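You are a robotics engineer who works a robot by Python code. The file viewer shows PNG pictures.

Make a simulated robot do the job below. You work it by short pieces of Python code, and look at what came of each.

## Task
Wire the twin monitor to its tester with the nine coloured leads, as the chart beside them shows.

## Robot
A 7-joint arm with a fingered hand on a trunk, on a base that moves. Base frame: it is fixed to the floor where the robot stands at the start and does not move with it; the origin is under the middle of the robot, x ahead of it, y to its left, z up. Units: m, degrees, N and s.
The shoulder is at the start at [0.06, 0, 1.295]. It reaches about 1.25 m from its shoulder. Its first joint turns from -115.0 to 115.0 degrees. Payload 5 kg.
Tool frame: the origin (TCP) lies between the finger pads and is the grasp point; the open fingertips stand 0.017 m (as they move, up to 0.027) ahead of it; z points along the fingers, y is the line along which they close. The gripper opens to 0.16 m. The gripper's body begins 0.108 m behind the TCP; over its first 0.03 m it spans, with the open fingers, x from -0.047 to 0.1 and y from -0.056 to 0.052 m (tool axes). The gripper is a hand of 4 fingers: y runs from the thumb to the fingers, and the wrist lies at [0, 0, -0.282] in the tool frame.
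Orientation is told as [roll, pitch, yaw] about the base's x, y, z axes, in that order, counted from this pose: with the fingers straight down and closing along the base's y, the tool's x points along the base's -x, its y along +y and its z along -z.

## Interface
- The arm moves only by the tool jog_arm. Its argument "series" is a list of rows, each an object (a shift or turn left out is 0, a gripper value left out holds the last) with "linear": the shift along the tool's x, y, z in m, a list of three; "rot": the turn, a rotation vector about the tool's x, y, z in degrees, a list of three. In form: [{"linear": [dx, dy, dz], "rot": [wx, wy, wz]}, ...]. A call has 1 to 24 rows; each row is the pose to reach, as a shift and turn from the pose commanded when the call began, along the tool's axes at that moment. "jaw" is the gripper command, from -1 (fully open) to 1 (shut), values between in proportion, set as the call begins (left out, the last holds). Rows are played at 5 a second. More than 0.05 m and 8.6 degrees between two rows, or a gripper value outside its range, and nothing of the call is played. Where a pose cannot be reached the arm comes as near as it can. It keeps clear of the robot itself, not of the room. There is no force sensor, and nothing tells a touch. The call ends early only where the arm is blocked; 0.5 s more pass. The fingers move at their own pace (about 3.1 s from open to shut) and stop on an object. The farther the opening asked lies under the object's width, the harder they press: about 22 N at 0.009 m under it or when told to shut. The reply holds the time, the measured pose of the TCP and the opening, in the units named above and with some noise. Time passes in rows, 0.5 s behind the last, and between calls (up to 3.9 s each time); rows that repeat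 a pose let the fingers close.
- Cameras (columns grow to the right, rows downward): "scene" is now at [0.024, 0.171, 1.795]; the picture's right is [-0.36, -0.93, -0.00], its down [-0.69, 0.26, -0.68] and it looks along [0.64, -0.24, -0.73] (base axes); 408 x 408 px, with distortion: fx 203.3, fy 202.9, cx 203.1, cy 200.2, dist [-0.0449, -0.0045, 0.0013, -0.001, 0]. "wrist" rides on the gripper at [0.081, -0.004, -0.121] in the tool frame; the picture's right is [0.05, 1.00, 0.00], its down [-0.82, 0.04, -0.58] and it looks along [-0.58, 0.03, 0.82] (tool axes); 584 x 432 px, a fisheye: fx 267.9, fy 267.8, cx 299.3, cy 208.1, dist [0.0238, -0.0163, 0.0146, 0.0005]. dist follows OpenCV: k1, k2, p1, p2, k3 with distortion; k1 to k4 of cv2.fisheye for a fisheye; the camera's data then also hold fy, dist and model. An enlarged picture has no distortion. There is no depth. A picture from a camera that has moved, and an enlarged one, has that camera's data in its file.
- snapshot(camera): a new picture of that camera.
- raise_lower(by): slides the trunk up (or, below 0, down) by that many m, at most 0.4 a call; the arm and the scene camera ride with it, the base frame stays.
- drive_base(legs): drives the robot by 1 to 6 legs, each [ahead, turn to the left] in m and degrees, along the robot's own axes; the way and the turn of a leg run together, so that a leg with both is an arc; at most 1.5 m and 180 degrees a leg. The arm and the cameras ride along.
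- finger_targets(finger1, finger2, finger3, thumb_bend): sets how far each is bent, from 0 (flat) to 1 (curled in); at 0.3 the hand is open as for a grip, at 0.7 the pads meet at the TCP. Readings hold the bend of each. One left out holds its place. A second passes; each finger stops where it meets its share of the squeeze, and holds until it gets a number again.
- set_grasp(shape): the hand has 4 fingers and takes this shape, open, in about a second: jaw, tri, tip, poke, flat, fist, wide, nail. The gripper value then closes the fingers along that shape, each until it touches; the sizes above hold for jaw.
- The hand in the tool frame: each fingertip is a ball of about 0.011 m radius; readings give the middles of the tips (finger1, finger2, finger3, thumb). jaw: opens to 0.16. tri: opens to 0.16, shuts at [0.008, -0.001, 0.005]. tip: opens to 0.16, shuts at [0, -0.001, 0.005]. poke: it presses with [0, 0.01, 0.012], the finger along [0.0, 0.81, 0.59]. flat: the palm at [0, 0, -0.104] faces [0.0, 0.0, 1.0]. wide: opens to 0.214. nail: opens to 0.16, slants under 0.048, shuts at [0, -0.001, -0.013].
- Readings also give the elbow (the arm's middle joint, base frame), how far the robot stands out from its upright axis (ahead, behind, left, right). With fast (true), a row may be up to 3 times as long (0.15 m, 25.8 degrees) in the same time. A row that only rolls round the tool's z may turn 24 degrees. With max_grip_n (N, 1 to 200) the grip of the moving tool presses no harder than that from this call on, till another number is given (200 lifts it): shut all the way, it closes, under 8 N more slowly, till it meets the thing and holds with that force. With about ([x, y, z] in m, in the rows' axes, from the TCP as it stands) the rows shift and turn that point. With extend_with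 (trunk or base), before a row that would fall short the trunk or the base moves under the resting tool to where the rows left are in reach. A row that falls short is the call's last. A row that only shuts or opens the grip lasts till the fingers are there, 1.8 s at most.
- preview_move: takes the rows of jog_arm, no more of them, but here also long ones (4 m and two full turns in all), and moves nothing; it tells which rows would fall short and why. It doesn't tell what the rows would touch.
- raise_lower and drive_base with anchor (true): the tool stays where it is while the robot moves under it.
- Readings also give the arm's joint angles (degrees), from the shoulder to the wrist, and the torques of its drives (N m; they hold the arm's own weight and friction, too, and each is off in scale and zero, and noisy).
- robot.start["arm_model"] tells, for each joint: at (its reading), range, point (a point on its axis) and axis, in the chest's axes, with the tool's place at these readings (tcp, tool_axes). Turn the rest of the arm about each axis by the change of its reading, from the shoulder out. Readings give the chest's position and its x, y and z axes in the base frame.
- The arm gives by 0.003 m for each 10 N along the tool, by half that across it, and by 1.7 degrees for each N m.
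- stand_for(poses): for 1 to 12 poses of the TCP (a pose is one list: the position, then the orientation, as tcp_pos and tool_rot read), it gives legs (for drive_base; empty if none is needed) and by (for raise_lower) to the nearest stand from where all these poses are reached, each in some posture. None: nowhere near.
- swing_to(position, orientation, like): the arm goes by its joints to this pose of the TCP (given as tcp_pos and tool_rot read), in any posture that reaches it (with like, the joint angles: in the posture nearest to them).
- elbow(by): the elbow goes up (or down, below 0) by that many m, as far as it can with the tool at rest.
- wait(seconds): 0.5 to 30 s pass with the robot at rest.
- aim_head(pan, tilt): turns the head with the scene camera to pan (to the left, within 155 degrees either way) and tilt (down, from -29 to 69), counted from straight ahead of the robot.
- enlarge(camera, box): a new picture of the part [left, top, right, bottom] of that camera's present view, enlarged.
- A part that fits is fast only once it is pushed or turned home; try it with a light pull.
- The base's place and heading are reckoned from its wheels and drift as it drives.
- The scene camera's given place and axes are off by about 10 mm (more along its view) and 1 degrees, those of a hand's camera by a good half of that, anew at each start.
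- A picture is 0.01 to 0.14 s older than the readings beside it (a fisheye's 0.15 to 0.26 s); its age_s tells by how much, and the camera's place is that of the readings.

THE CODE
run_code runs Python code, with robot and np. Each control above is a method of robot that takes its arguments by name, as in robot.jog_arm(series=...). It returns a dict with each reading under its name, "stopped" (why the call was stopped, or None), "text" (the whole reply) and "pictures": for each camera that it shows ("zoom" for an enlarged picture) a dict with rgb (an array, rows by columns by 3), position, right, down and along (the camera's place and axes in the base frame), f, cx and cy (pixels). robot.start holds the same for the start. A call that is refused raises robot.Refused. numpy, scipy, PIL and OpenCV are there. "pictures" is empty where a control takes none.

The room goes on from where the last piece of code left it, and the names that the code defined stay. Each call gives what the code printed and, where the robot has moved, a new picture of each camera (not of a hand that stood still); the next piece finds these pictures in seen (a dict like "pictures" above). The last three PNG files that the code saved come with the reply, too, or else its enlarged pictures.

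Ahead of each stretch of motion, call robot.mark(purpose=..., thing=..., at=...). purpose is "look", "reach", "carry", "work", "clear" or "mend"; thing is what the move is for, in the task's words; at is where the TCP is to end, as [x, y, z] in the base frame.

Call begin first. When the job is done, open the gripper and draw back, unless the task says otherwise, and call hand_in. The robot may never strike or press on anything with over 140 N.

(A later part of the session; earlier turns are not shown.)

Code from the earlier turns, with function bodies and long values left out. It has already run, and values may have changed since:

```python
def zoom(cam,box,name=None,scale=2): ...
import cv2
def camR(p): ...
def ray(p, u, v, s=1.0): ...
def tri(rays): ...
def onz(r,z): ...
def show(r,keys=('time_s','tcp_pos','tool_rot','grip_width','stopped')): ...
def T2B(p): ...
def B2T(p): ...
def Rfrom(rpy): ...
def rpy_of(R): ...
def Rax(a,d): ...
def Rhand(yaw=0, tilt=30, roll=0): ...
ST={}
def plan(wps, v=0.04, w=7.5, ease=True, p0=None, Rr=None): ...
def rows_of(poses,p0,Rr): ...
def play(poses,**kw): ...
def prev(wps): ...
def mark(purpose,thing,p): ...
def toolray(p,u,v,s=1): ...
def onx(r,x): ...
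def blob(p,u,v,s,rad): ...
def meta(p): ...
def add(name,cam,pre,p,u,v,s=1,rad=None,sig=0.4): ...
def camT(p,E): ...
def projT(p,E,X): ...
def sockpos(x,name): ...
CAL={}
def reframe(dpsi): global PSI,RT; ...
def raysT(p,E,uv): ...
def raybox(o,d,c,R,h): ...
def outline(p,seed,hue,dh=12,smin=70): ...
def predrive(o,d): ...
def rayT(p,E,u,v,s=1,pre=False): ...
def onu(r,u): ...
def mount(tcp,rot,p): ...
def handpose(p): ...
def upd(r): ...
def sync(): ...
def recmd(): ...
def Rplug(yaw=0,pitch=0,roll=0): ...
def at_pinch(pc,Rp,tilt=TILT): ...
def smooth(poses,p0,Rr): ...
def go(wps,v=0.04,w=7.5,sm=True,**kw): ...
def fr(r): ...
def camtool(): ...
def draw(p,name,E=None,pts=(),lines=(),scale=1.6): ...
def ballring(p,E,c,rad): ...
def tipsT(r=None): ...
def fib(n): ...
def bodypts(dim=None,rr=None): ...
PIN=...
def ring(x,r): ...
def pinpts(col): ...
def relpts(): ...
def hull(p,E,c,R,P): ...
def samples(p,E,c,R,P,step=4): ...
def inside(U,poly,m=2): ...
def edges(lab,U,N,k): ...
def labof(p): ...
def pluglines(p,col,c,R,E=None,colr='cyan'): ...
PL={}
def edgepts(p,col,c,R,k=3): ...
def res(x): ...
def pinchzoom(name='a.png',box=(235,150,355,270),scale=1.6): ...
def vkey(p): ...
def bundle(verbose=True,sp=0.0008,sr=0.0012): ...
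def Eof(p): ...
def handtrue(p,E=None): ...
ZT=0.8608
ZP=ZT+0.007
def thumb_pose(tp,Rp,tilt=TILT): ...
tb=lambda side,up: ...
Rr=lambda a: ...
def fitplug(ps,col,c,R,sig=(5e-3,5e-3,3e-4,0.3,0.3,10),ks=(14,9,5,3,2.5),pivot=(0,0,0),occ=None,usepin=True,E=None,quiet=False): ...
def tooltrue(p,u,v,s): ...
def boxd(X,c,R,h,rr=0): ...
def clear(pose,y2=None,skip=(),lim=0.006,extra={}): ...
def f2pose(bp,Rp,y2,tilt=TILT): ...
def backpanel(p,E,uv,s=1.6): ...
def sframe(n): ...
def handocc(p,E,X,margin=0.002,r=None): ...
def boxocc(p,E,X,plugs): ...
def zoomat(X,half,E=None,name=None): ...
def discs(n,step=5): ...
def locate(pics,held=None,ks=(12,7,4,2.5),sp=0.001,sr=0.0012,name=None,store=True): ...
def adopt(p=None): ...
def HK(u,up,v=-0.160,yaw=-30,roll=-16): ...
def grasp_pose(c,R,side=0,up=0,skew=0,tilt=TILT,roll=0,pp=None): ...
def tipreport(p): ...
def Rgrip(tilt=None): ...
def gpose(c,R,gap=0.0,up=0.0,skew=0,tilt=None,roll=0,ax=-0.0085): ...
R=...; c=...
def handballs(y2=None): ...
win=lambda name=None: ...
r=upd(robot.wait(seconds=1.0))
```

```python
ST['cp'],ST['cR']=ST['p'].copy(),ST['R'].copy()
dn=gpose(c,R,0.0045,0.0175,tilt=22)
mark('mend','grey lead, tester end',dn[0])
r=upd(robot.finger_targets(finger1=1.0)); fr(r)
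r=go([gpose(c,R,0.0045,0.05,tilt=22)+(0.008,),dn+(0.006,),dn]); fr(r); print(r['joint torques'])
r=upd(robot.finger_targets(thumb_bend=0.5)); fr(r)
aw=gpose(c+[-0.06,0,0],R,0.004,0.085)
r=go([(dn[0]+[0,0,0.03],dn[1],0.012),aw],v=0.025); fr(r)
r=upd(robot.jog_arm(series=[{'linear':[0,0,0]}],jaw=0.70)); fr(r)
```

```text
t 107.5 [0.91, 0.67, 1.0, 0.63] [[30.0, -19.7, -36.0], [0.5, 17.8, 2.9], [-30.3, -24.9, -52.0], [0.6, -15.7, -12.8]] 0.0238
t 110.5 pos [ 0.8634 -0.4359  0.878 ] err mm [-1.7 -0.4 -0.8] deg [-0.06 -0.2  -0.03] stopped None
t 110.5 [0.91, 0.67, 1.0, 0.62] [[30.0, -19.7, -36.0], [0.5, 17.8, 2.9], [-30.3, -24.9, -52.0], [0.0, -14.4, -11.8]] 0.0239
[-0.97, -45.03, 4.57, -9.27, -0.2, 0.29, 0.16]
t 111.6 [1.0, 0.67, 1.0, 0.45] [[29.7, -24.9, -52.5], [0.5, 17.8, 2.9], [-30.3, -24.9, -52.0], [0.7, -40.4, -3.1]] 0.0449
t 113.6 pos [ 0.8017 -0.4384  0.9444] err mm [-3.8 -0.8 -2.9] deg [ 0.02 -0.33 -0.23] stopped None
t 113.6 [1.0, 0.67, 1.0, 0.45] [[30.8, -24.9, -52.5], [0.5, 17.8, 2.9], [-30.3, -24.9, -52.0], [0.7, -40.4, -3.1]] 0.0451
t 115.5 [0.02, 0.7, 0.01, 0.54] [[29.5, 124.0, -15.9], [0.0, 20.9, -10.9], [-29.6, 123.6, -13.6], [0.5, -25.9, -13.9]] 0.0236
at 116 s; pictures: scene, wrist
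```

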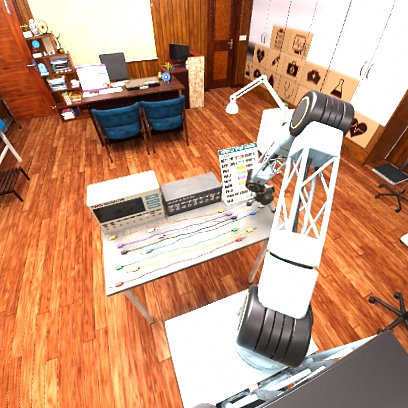

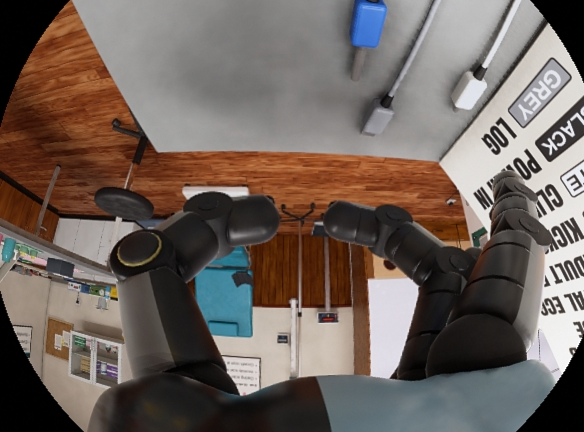

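```python
sync()
c=onz(rayT(ST['pic'],CAL['Ew'],379,118),ZP)
zb=zoomat(c[None],45); 
c,R=PL['greyR']=fitplug(zb,'grey',c,Rplug(-97),sig=(5e-3,5e-3,1e-3,0.3,0.3,10),usepin=False)
draw(zb,'b.png',lines=pluglines(zb,'grey',c,R))
r=upd(robot.finger_targets(finger1=1.0,finger3=1.0)); fr(r)
r=upd(robot.wait(seconds=1.0))
ST['cp'],ST['cR']=ST['p'].copy(),ST['R'].copy()
hov=gpose(c,R,0.0035,0.06)
mark('reach','grey lead, tester end',hov[0])
r=go([hov+(0.006,),hov]); fr(r)
r=upd(robot.wait(seconds=3.0)); fr(r)
zb=zoomat(c[None],60)
c,R=PL['greyR']=fitplug(zb,'grey',c,R,sig=(5e-3,5e-3,1e-3,0.3,0.3,10),usepin=False)
draw(zb,'a.png',lines=pluglines(zb,'grey',c,R))
print(clear(gpose(c,R,0.0035,0),lim=0.01))
```

```text
grey c [ 0.8586 -0.4425  0.8674] ypr [-96.89   0.12  -0.03] dx [-0.6  -1.63 -0.42 -0.03  0.12  0.11] sd [0.31 0.19 0.31 0.29 0.27 0.3 ] med 0.19 inl 0.97 n 191
t 116.8 [0.33, 0.7, 0.31, 0.54] [[29.5, 81.3, 10.7], [0.8, 22.6, -11.7], [-30.1, 86.1, 11.2], [0.1, -24.9, -13.2]] 0.0991
t 120.9 pos [ 0.8637 -0.4413  0.9247] err mm [3.3 0.  2.4] deg [-0.14  0.3   0.22] stopped None
t 120.9 [0.83, 0.7, 0.83, 0.5] [[30.2, -19.1, -11.6], [0.8, 22.6, -11.7], [-29.9, -20.0, -11.8], [0.1, -24.9, -13.2]] 0.0159
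t 123.9 [0.98, 0.7, 0.98, 0.56] [[29.6, -26.4, -49.2], [0.8, 22.6, -11.7], [-30.3, -25.7, -48.2], [0.1, -24.9, -13.2]] 0.0312
grey c [ 0.8597 -0.4433  0.8673] ypr [-83.75   0.12   0.01] dx [ 0.69  1.18 -0.05  0.01 -0.   13.13] sd [1.24 0.2  0.88 0.3  0.3  0.82] med 1.39 inl 0.45 n 159
['table-th.0 0.0', 'greyR-th.0 3.7', 'blueR-f1.0 7.1', 'whiteR-f2.1 3.6']
at 124 s; pictures: scene, wrist, b.png, a.png
```

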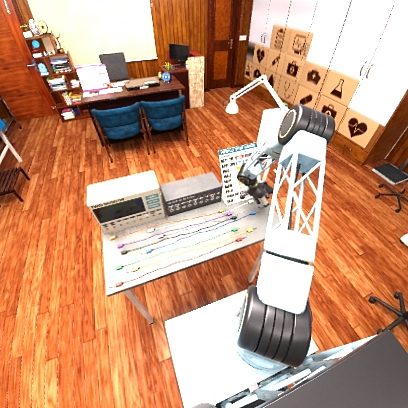

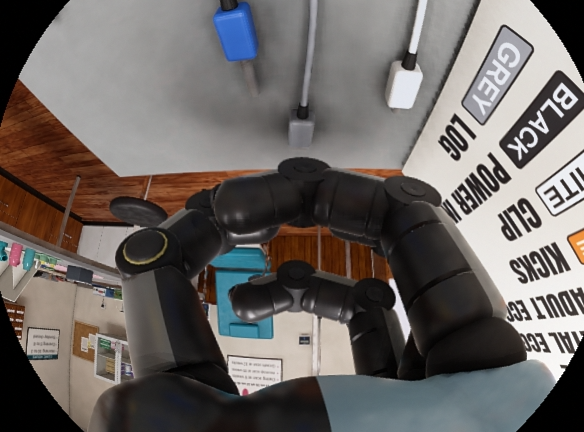

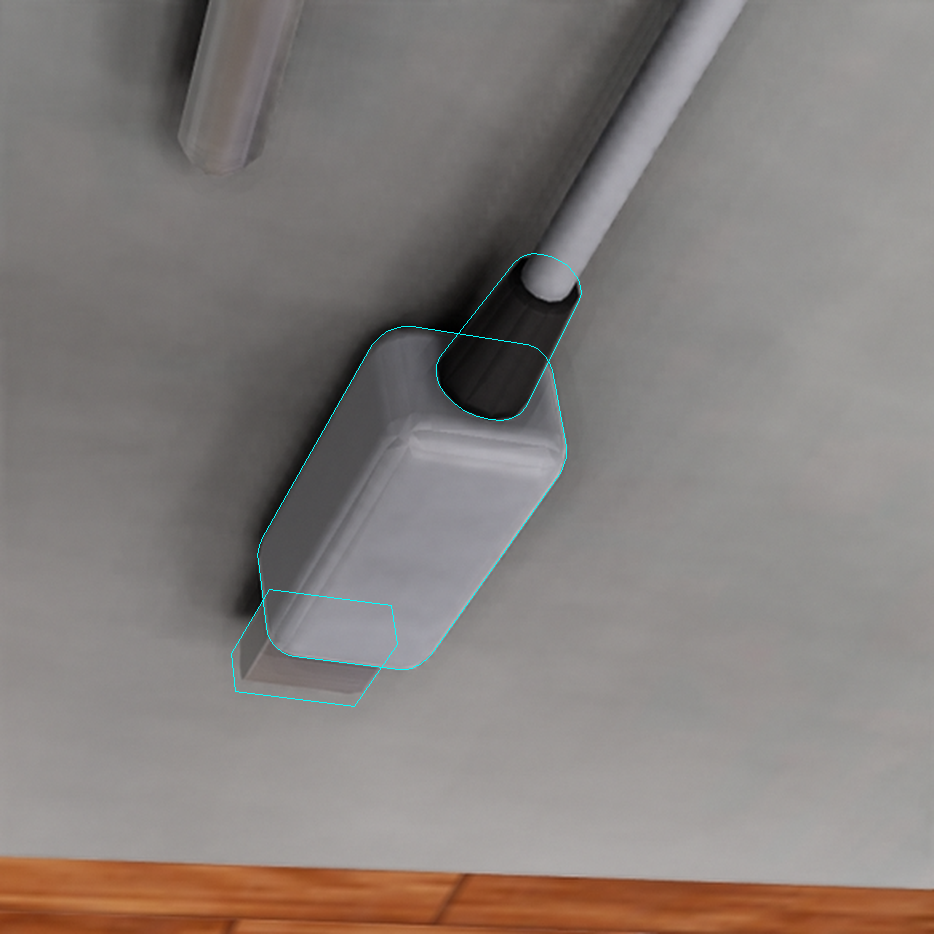

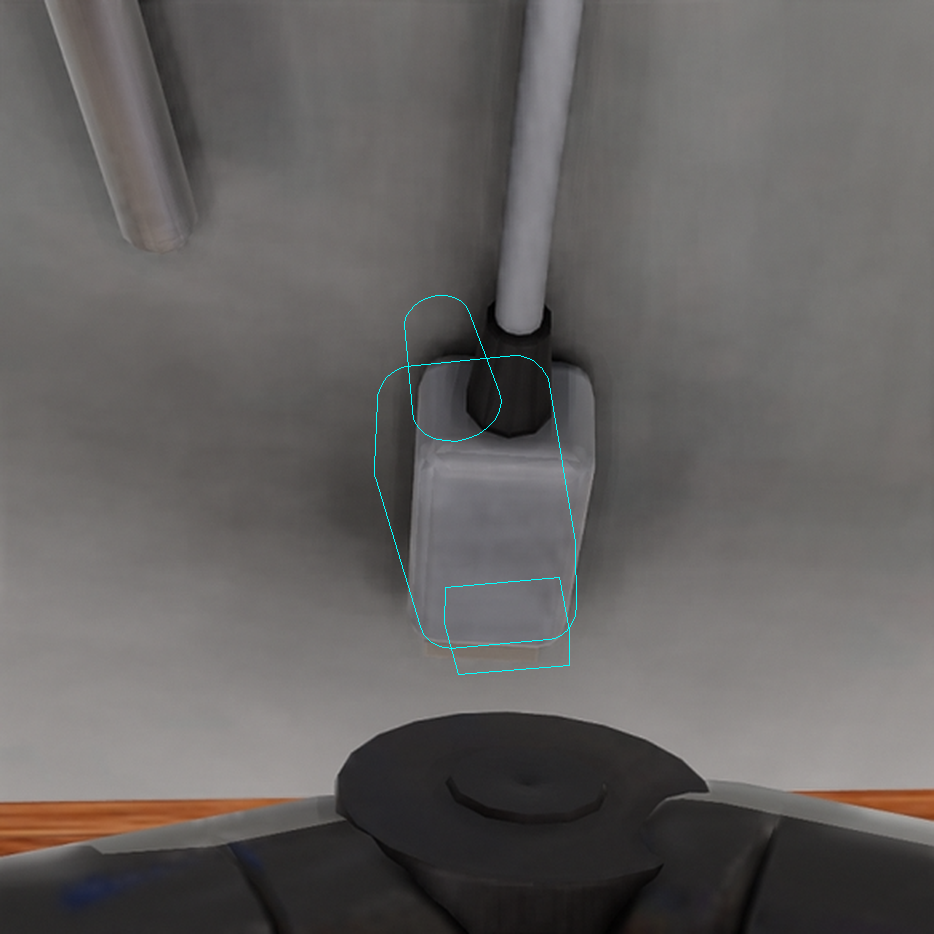

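```python
PIN['grey']=(0.0075,0.012)
def coarse(p,col,c,R,rng=0.004,yr=9,E=None,occ=None,mode='table',pivot=(0,0,0),pr=0,rr=0):
    E=Eof(p) if E is None else E; lab=cv2.GaussianBlur(labof(p),(0,0),1.0)
    gx=cv2.Sobel(lab,cv2.CV_32F,1,0)/8; gy=cv2.Sobel(lab,cv2.CV_32F,0,1)/8; best=[]; piv=np.array(pivot,float)
    o,Rc=camT(p,E); L=((c-o)@Rc)[2]; mpp=L/p['f']; n=int(rng/mpp); sh=np.arange(-n,n+1,2)
    for yaw in np.arange(-yr,yr+.1,3):
      for pit in np.arange(-pr,pr+.1,4):
       for rol in np.arange(-rr,rr+.1,6):
        Rn=R@Rplug(yaw,pit,rol); cn=c+R@piv-Rn@piv
        X,U,N=samples(p,E,cn,Rn,bodypts(),5); hr=hull(p,E,cn,Rn,relpts())[1]; m=~inside(U,hr,2); X,U,N=X[m],U[m],N[m]
        X2,U2,N2=samples(p,E,cn,Rn,relpts(),6); X=np.r_[X,X2];U=np.r_[U,U2];N=np.r_[N,N2]
        if occ is not None: m=~occ(p,X,U); U,N=U[m],N[m]
        xs=np.clip(np.round(U[None,None,:,0]+sh[None,:,None]).astype(int),0,583); ys=np.clip(np.round(U[None,None,:,1]+sh[:,None,None]).astype(int),0,583)
        g=np.linalg.norm(gx[ys,xs]*N[:,0,None]+gy[ys,xs]*N[:,1,None],axis=-1); S=np.minimum(g,2.0).mean(-1)
        j,i=np.unravel_index(S.argmax(),S.shape); best.append((S.max(),cn,Rn,sh[i],sh[j]))
    _,cn,Rn,du,dv=max(best,key=lambda b:b[0]); uv=projT(p,E,cn)[0]+[du,dv]; o,d=raysT(p,E,uv)
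    return (onz((o,d[0]),cn[2]) if mode=='table' else o+d[0]*np.linalg.norm(cn-o)),Rn
def seeplug(col,c,R,name='a.png',half=60,rng=0.005,yr=9,zs=1e-3,pr=0.3):
    z=zoomat(np.array([c]),half)
    occ=lambda p,X,U:np.zeros(len(U),bool)
    c,R=coarse(z,col,np.array([c[0],c[1],ZP]),R,rng,yr)
    c,R=fitplug(z,col,c,R,sig=(5e-3,5e-3,zs,pr,pr,10),ks=(6,4,3,2.5),usepin=col!='grey')
    draw(z,name,E=Eof(z),lines=pluglines(z,col,c,R,E=Eof(z))); ST['z']=z
    return c,R
c,R=PL['greyR']=seeplug('grey',c,Rplug(-96))
print(clear(gpose(c,R,0.0035,0),lim=0.01))
```

```text
grey c [ 0.8611 -0.4424  0.868 ] ypr [-96.79   0.01  -0.02] dx [ 0.01 -0.09  0.16 -0.02  0.01 -0.79] sd [0.46 0.04 0.39 0.28 0.29 0.26] med 0.12 inl 0.97 n 159
['table-th.0 0.0', 'greyR-th.0 3.6', 'blueR-f1.0 7.3', 'whiteR-f1.2 3.4']
at 124 s; pictures: a.png
```

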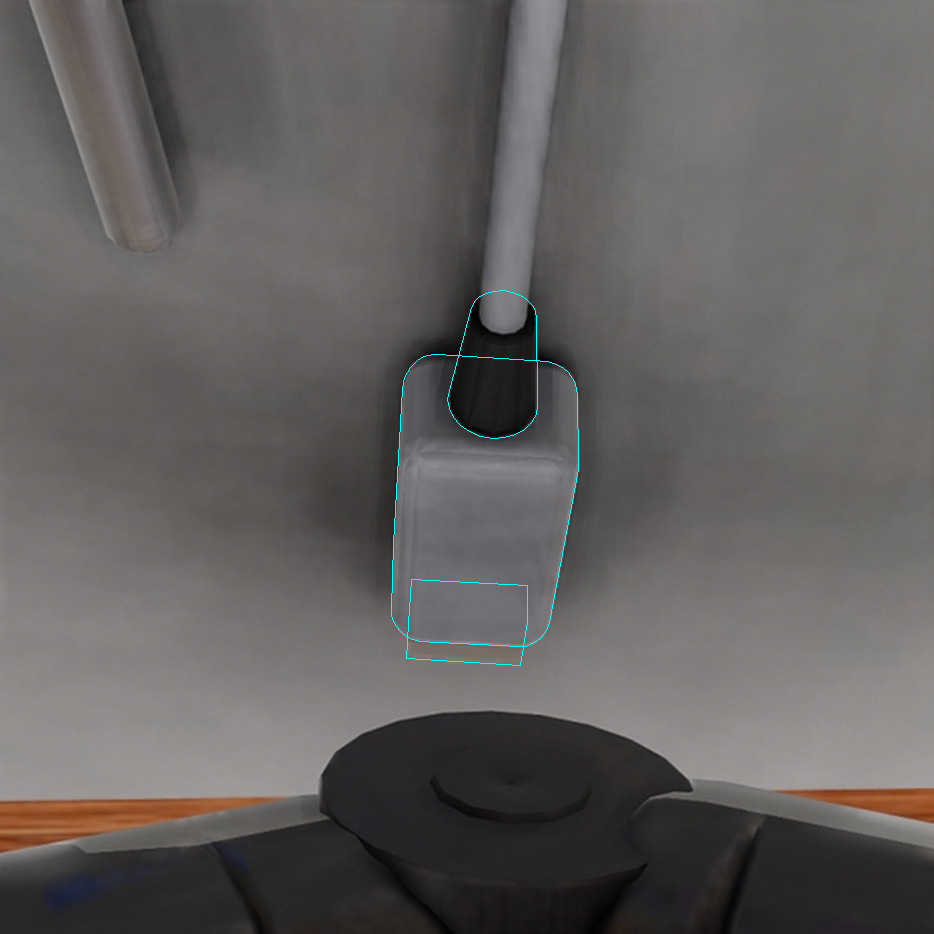

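```python
ST['cp'],ST['cR']=ST['p'].copy(),ST['R'].copy(); THUMB=np.array([0,-0.0255,-0.0138])
mark('reach','grey lead, tester end',gpose(c,R,0.0035,0)[0])
r=go([gpose(c,R,0.0035,0.012)+(0.016,),gpose(c,R,0.0035,-0.0017)+(0.005,),gpose(c,R,0.0035,-0.0017)]); print(r['joint torques']); fr(r)
z0=win(); draw(z0,'a.png',lines=pluglines(z0,'grey',c,R))
r=upd(robot.finger_targets(finger2=0.88,thumb_bend=0.66)); fr(r); print(r['joint torques'])
z0=win('b.png')
r=upd(robot.wait(seconds=0.6)); fr(r); print(r['joint torques'])
z0=win('c.png')
```

```text
t 126.1 pos [ 0.8611 -0.441   0.8628] err mm [-1.4  0.2  2. ] deg [ 0.2  -0.21  0.08] stopped None
[-1.0, -43.97, 2.53, -8.47, -0.04, 0.05, 0.08]
t 126.1 [1.0, 0.7, 1.0, 0.55] [[30.0, -24.4, -52.2], [0.8, 22.6, -11.7], [-30.2, -25.2, -52.6], [-0.6, -23.5, -15.0]] 0.0337
t 127.3 [1.0, 0.68, 1.0, 0.65] [[30.0, -24.4, -52.2], [-0.4, 23.8, -8.7], [-30.2, -25.2, -52.6], [-0.1, -10.8, -11.8]] 0.0386
[-1.94, -40.25, 2.48, -8.17, -0.09, 1.25, 0.06]
t 128.0 [1.0, 0.67, 1.0, 0.67] [[30.0, -24.4, -52.2], [-0.2, 25.8, -6.7], [-30.2, -25.2, -52.6], [0.1, -7.0, -10.2]] 0.0403
[-2.48, -37.98, 2.86, -8.95, -0.27, 1.74, 0.16]
at 128 s; pictures: scene, wrist, a.png, b.png, c.png
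```

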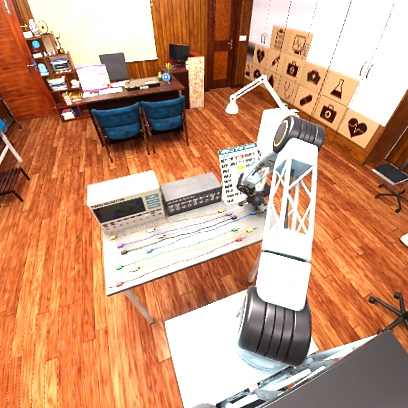

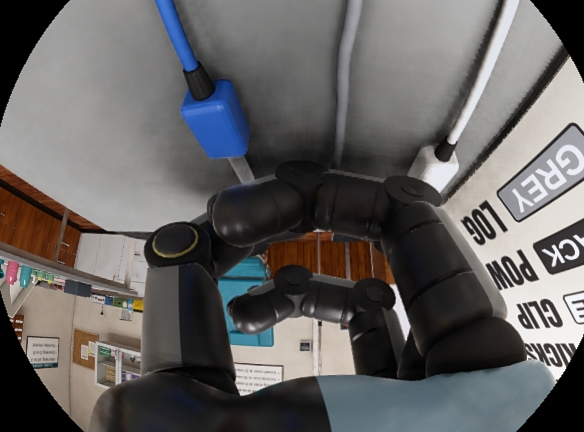

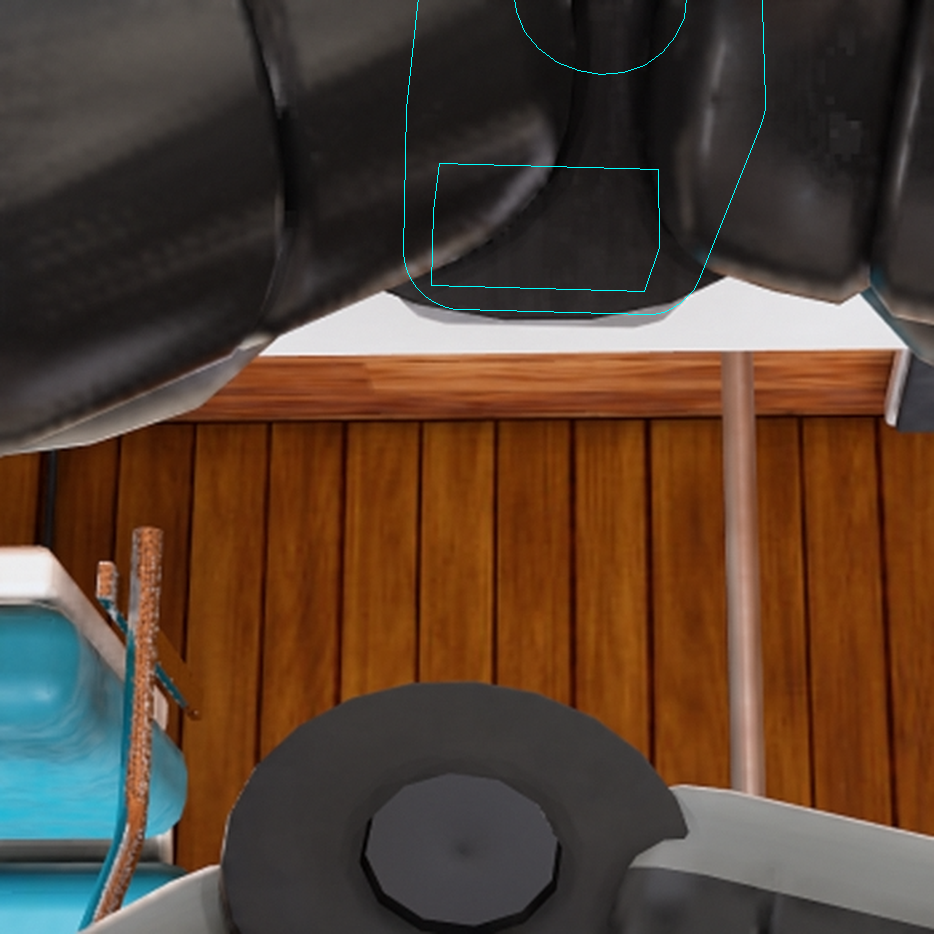

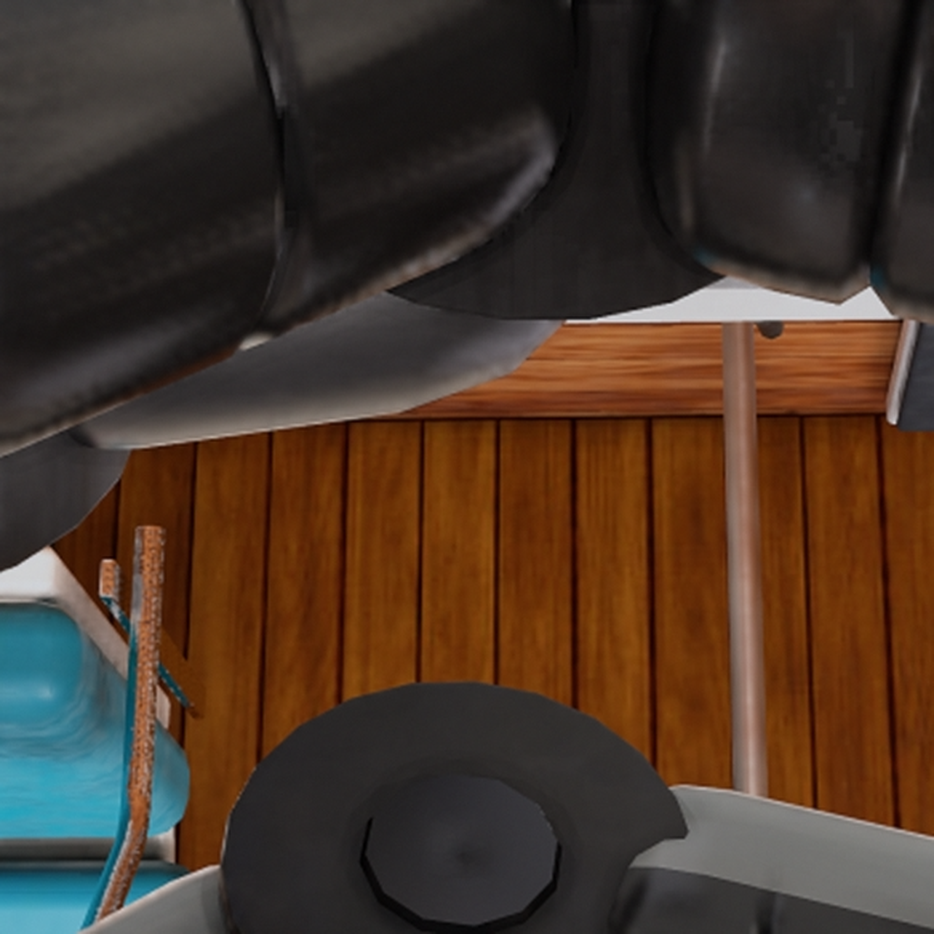

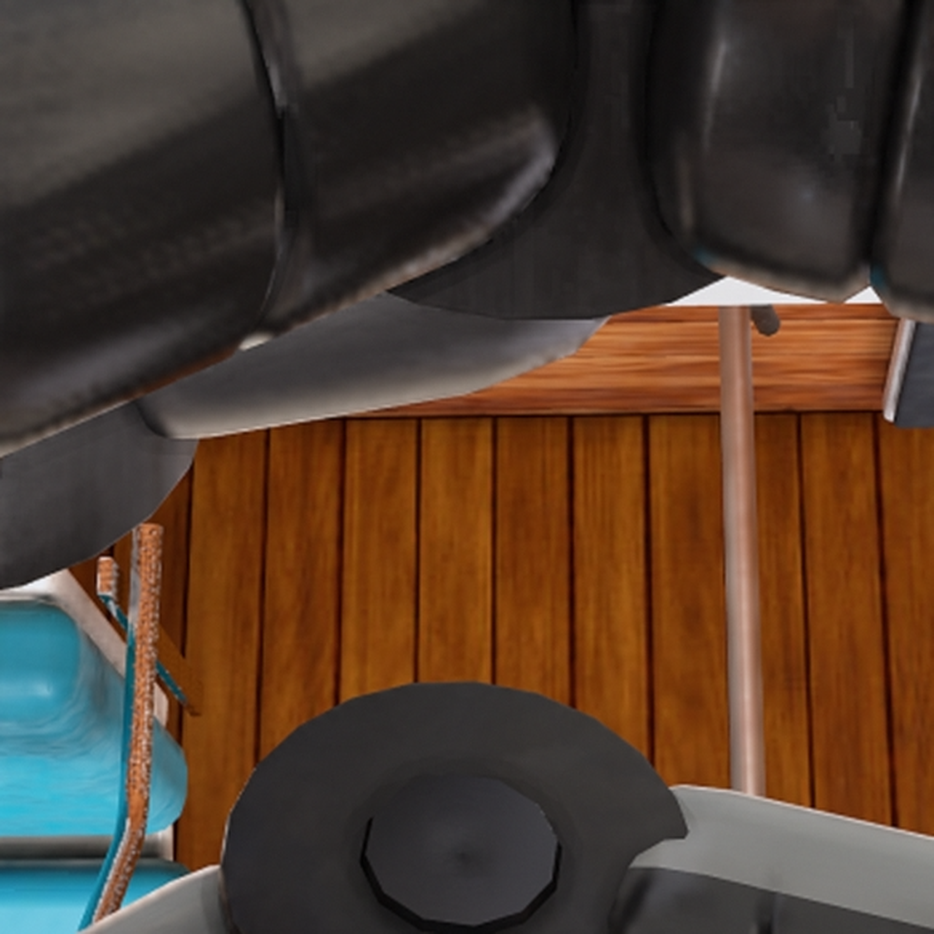

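```python
r=upd(robot.finger_targets(finger2=0.6,thumb_bend=0.55)); fr(r)
aw=gpose(c+[-0.055,0,0],R,0.004,0.075)
mark('mend','grey lead, tester end',aw[0])
r=go([(ST['cp']+[0,0,0.03],ST['cR'],0.012),aw],v=0.025); fr(r)
r=upd(robot.jog_arm(series=[{'linear':[0,0,0]}],jaw=0.60)); fr(r)
r=upd(robot.wait(seconds=0.6)); fr(r)
vn=zoom('wrist',[130,90,470,330],'a.png',1.6)
```

```text
t 129.3 [1.0, 0.68, 1.0, 0.56] [[30.0, -24.4, -52.2], [-0.7, 20.4, -6.6], [-30.2, -25.2, -52.6], [-0.6, -28.0, -9.7]] 0.0373
t 131.4 pos [ 0.8078 -0.4425  0.9376] err mm [ 0.8 -1.4  0.2] deg [ 0.24 -0.46  0.1 ] stopped None
t 131.4 [1.0, 0.6, 1.0, 0.56] [[30.0, -24.4, -52.2], [0.0, 30.1, 5.7], [-30.2, -25.2, -52.6], [0.4, -30.6, -3.5]] 0.0421
t 132.7 [0.02, 0.67, 0.02, 0.52] [[29.9, 124.5, -15.2], [0.6, 26.2, -11.5], [-29.3, 123.7, -13.9], [-0.2, -29.0, -13.7]] 0.033
t 133.3 [0.02, 0.67, 0.02, 0.53] [[29.9, 124.5, -15.2], [0.2, 25.3, -11.1], [-29.3, 123.7, -13.9], [-0.2, -29.0, -13.7]] 0.0328
at 133 s; pictures: scene, wrist, a.png
```

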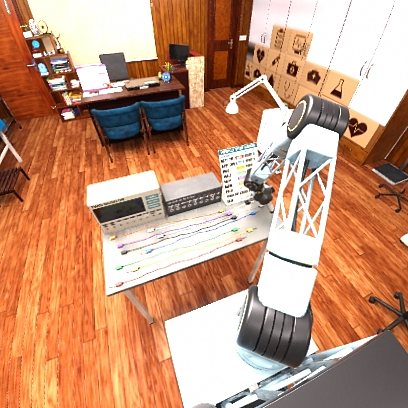

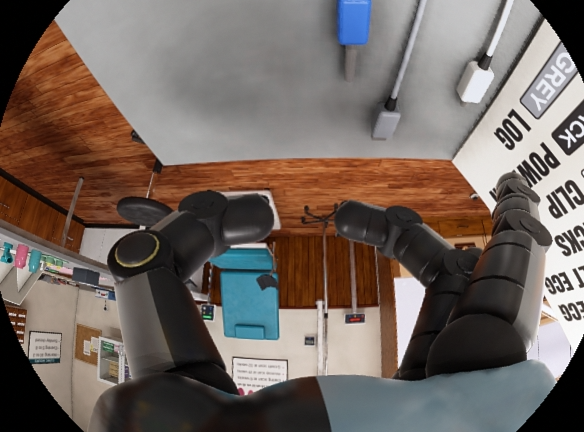

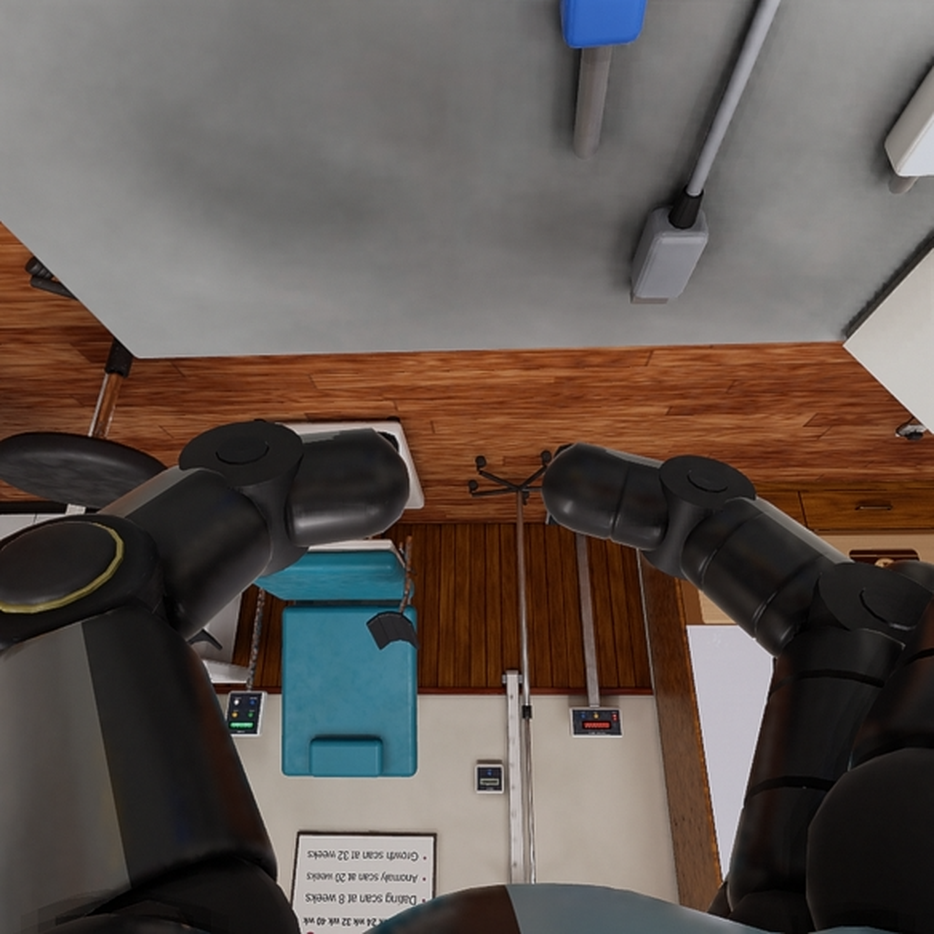

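```python
r=upd(robot.jog_arm(series=[{'linear':[0,0,0]}],jaw=0.45)); fr(r)
r=upd(robot.finger_targets(finger1=1.0,finger3=1.0,thumb_bend=0.65)); fr(r)
for i in range(3):
    r=upd(robot.wait(seconds=1.2)); fr(r)
```

```text
t 134.3 [0.02, 0.63, 0.02, 0.5] [[29.9, 124.5, -15.2], [-0.2, 31.5, -10.9], [-29.3, 123.7, -13.9], [0.2, -33.9, -13.7]] 0.0404
t 135.6 [0.31, 0.63, 0.31, 0.65] [[30.1, 88.3, 7.8], [-0.2, 31.5, -10.9], [-30.1, 87.1, 7.9], [0.4, -11.8, -9.4]] 0.0905
t 136.8 [0.54, 0.63, 0.54, 0.65] [[29.8, 39.1, 14.2], [-0.2, 31.5, -10.9], [-29.9, 37.6, 14.2], [-0.1, -21.9, 4.1]] 0.054
t 138.0 [0.76, 0.63, 0.76, 0.65] [[30.3, -5.5, 0.3], [-0.2, 31.5, -10.9], [-30.0, -7.1, 0.4], [-0.1, -21.9, 4.1]] 0.0202
t 139.2 [0.86, 0.63, 0.85, 0.65] [[30.6, -22.0, -17.5], [-0.2, 31.5, -10.9], [-29.5, -21.6, -15.8], [-0.1, -21.9, 4.1]] 0.0222
at 139 s; pictures: scene, wrist
```

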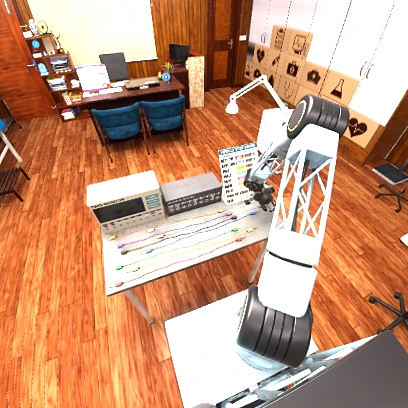

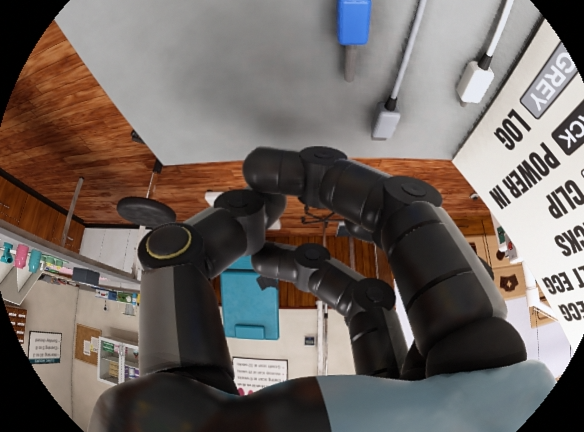

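```python
r=upd(robot.wait(seconds=2.5)); fr(r)
r=upd(robot.finger_targets(thumb_bend=0.655)); fr(r)
for i in range(3):
    r=upd(robot.wait(seconds=1.2)); fr(r)
```

```text
t 141.7 [0.98, 0.63, 0.97, 0.66] [[31.0, -25.8, -47.8], [-0.2, 31.5, -10.9], [-30.2, -26.4, -46.8], [-0.1, -14.3, -3.6]] 0.0399
t 142.6 [1.0, 0.63, 1.0, 0.66] [[30.3, -25.3, -52.8], [-0.2, 31.5, -10.9], [-29.9, -25.0, -51.7], [-0.2, -12.3, -6.2]] 0.0421
t 143.8 [1.0, 0.63, 1.0, 0.66] [[30.3, -25.3, -52.8], [-0.2, 31.5, -10.9], [-29.9, -25.0, -51.7], [-0.2, -12.3, -6.2]] 0.0421
t 145.0 [1.0, 0.63, 1.0, 0.66] [[30.3, -25.3, -52.8], [-0.2, 31.5, -10.9], [-29.9, -25.0, -51.7], [-0.2, -12.3, -6.2]] 0.0421
t 146.2 [1.0, 0.63, 1.0, 0.66] [[30.3, -25.3, -52.8], [-0.2, 31.5, -10.9], [-29.9, -25.0, -51.7], [-0.2, -12.3, -6.2]] 0.0421
at 146 s; pictures: scene, wrist
```

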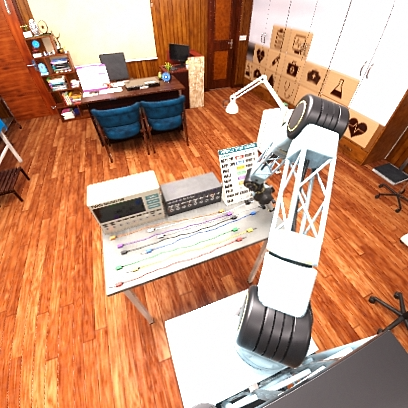

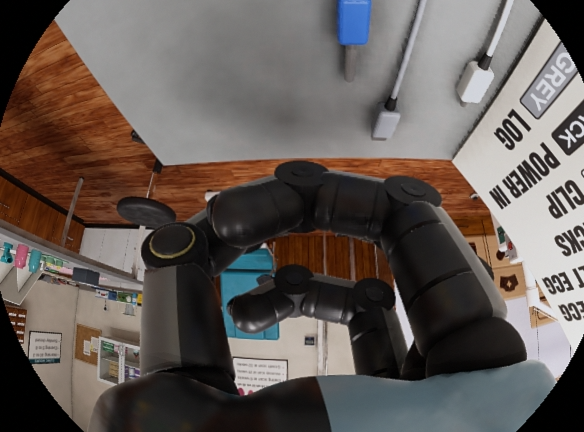

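```python
THUMB=np.array([0,-0.0123,-0.0062]); F2=np.array([0,0.0315,-0.0109]); BETA=10.0
def handballs(y2=None):
    B=np.array([0.045,-0.108])
    ch={'th':[(0,*THUMB[1:],0.013),(0,-0.035,-0.020,0.0135),(0,-0.057,-0.057,0.018),(0,-0.045,-0.11,0.018)],
        'f2':[(0,*F2[1:],0.011),(0,0.0535,-0.0245,0.0125),(0,0.068,-0.058,0.0145),(0,*B,0.0145)]}
    for k,x in (('f1',0.03),('f3',-0.03)): ch[k]=[(x,-0.025,-0.052,0.011),(x,-0.0045,-0.039,0.0125),(x,0.0345,-0.050,0.0145),(x,*B,0.0145)]
    t1=ST['r']['fingertips'][0]
    if t1[2]>-0.045:
        d=np.array(t1[1:]); a=np.interp(d[1],[-0.02,0,0.05],[95,75,35]); dip=d+0.026*np.array([np.sin(np.radians(a)),-np.cos(np.radians(a))])
        ch['f1']=[(0.03,*d,0.011),(0.03,*dip,0.0125),(0.03,np.interp(d[1],[-0.02,0,0.05],[0.038,0.052,0.068]),-0.054,0.0145),(0.03,*B,0.0145)]
    N=[];P=[]
    for k,c_ in ch.items():
        c_=np.array(c_)
        for i in range(3):
            for t in np.linspace(0,1,9)[:-1]: N.append('%s.%d'%(k,i)); P.append(c_[i]+(c_[i+1]-c_[i])*t)
    for x in(-0.04,0,0.04):
        for y in(-0.047,0,0.047):
            for z in(-0.114,-0.157): N.append('palm');P.append([x,y,z,0.011])
    for y in(-0.02,0.005):
        for z in(-0.118,-0.135): N.append('cam');P.append([0.093,y,z,0.01])
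    for z in(-0.2,-0.24,-0.282): N.append('wrist');P.append([0,0,z,0.05])
    return N,np.array(P)
def gpose(c,R,gap=0.0015,up=0.0,skew=0,tilt=None,roll=0,ax=-0.008):
    # middle fingertip (the fixed jaw) beside the plug; up = height of its underside
    Rp=R@Rax('z',skew); Rh=Rp@Rax('x',roll)@Rgrip(tilt)
    t=c+R@np.array([ax,0,0])+Rp@np.array([0,0.019+gap,0]); t[2]=ZT+0.011+up
    return t-Rh@F2,Rh
sync()
c,R=PL['greyR']=seeplug('grey',onz(rayT(ST['pic'],CAL['Ew'],387,120),ZP),Rplug(-92),half=50)
g=gpose(c,R); print(clear(g,lim=0.01),(R.T@(g[0]+g[1]@THUMB-c)*1000).round(1))
ST['cp'],ST['cR']=ST['p'].copy(),ST['R'].copy()
hov=gpose(c,R,up=0.058)
mark('reach','grey lead, tester end',hov[0])
r=go([hov+(0.02,),hov,hov]); fr(r)
c,R=PL['greyR']=seeplug('grey',c,R,name='b.png')
```

```text
grey c [ 0.8654 -0.4462  0.8673] ypr [-91.93   0.1   -0.01] dx [ 0.71  0.36 -0.53 -0.01  0.1   0.07] sd [0.38 0.16 0.34 0.29 0.28 0.29] med 0.13 inl 0.99 n 174
['table-f2.0 0.0', 'greyR-f2.0 1.5', 'whiteR-f1.2 5.9'] [ -9.6 -23.5   7. ]
t 147.7 pos [ 0.8532 -0.4407  0.9267] err mm [ 0.1 -0.1  1.4] deg [-0.23  0.17 -0.02] stopped None
t 147.7 [1.0, 0.63, 1.0, 0.66] [[30.3, -25.3, -52.8], [-0.2, 31.5, -10.9], [-29.9, -25.0, -51.7], [-0.2, -12.3, -6.2]] 0.0421
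grey c [ 0.8654 -0.4464  0.8669] ypr [-91.86   0.16  -0.01] dx [ 0.92 -0.04 -0.93  0.    0.06  0.07] sd [0.44 0.04 0.36 0.28 0.28 0.3 ] med 0.11 inl 0.99 n 153
at 148 s; pictures: scene, wrist, a.png, b.png
```

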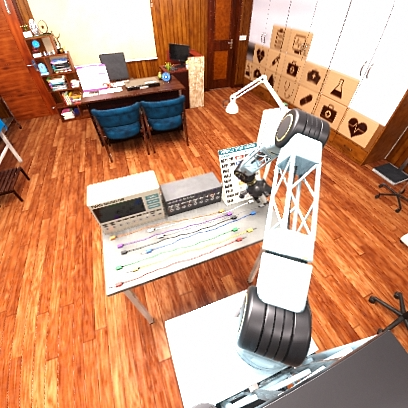

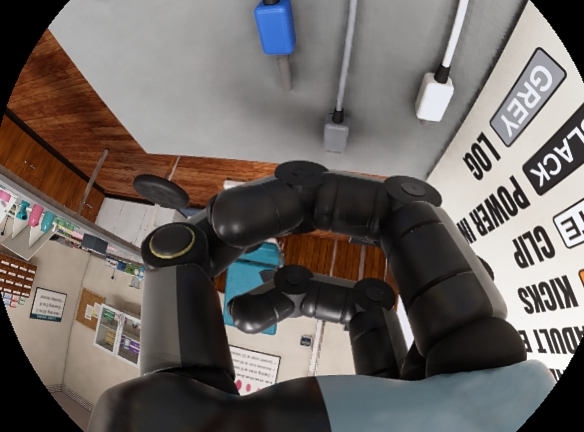

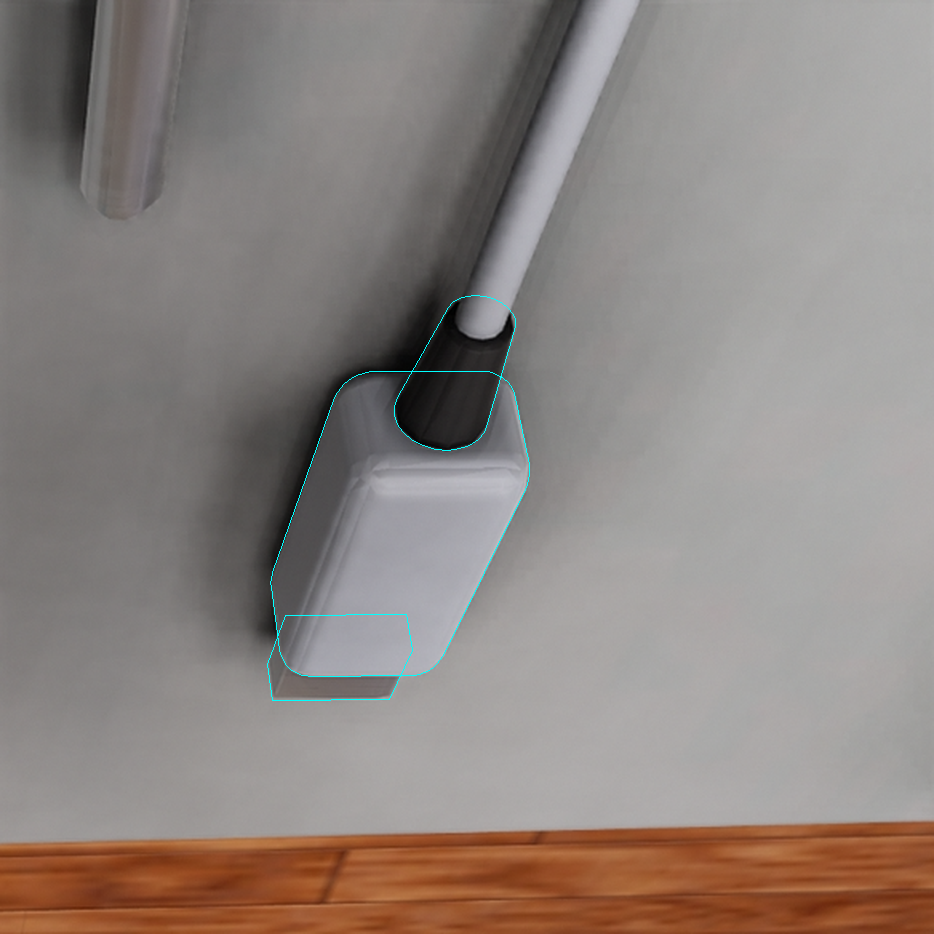

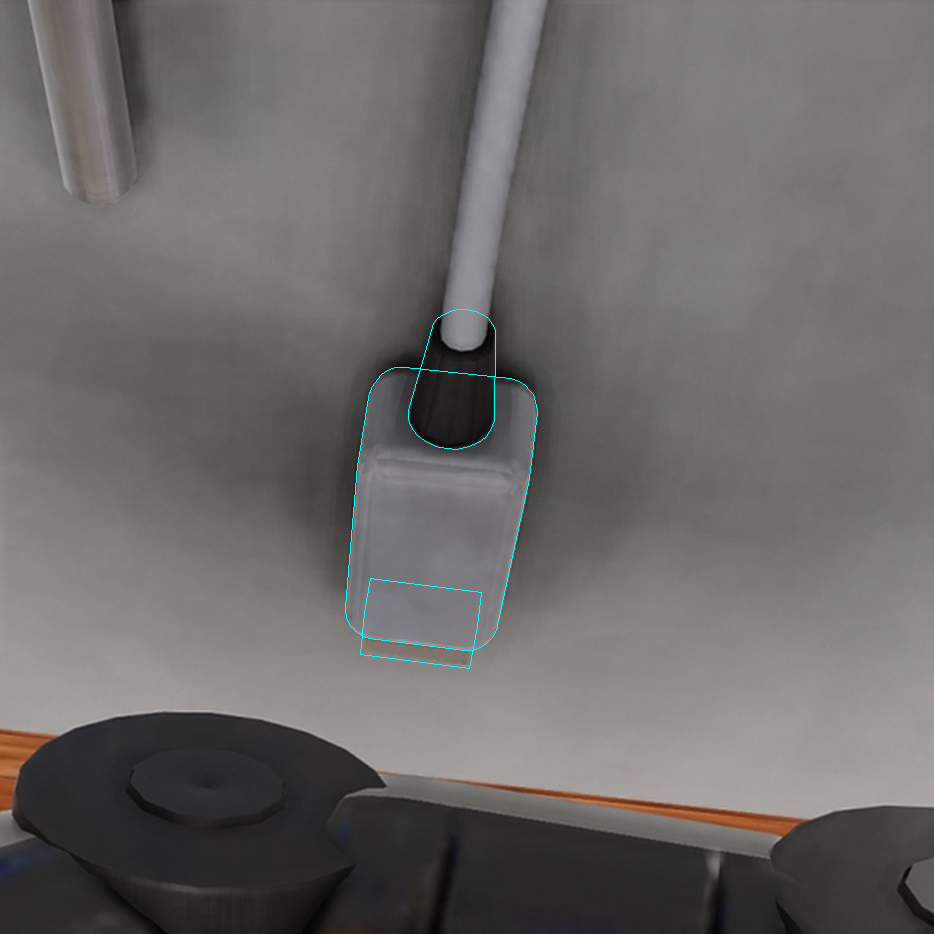

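```python
def gpose(c,R,gap=0.0015,up=0.0,skew=0,tilt=None,roll=0,ax=-0.008,zt=None):
    Rp=R@Rax('z',skew); Rh=Rp@Rax('x',roll)@Rgrip(tilt)
    t=c+R@np.array([ax,0,0])+Rp@np.array([0,0.019+gap,0]); t[2]=(c[2]-0.007 if zt is None else zt)+0.011+up
    return t-Rh@F2,Rh
ST['cp'],ST['cR']=ST['p'].copy(),ST['R'].copy()
mark('reach','grey lead, tester end',gpose(c,R)[0])
r=go([gpose(c,R,up=0.014)+(0.016,),gpose(c,R,up=-0.0012)+(0.005,),gpose(c,R,up=-0.0012)]); print(r['joint torques']); fr(r)
win=lambda name=None: zoom('wrist',[270,195,350,275],name,1.6)
z0=win(); draw(z0,'a.png',lines=pluglines(z0,'grey',c,R))
r=upd(robot.finger_targets(thumb_bend=0.705)); fr(r); print(r['joint torques'])
z0=win('b.png')
r=upd(robot.wait(seconds=0.6)); fr(r); print(r['joint torques'])
z0=win('c.png')
```

```text
t 149.9 pos [ 0.8525 -0.4408  0.8646] err mm [-0.7 -0.1 -0.6] deg [ 0.11 -0.05 -0.26] stopped None
[-1.7, -43.47, 2.72, -8.22, 0.21, 0.23, 0.16]
t 149.9 [1.0, 0.64, 1.0, 0.64] [[30.3, -25.3, -52.8], [0.0, 30.6, -12.7], [-29.9, -25.0, -51.7], [-0.1, -12.4, -10.6]] 0.0377
t 151.2 [1.0, 0.62, 1.0, 0.73] [[30.3, -25.3, -52.8], [0.2, 34.9, -12.1], [-29.9, -25.0, -51.7], [-0.3, -0.1, -10.3]] 0.0427
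[-2.1, -41.42, 2.27, -8.71, -0.31, 0.75, 0.1]
t 151.8 [1.0, 0.62, 1.0, 0.7] [[30.3, -25.3, -52.8], [0.1, 33.5, -11.3], [-29.9, -25.0, -51.7], [0.2, -3.2, -9.1]] 0.0424
[0.56, -39.29, 1.53, -7.58, 0.56, -0.14, 0.07]
at 152 s; pictures: scene, wrist, a.png, b.png, c.png
```

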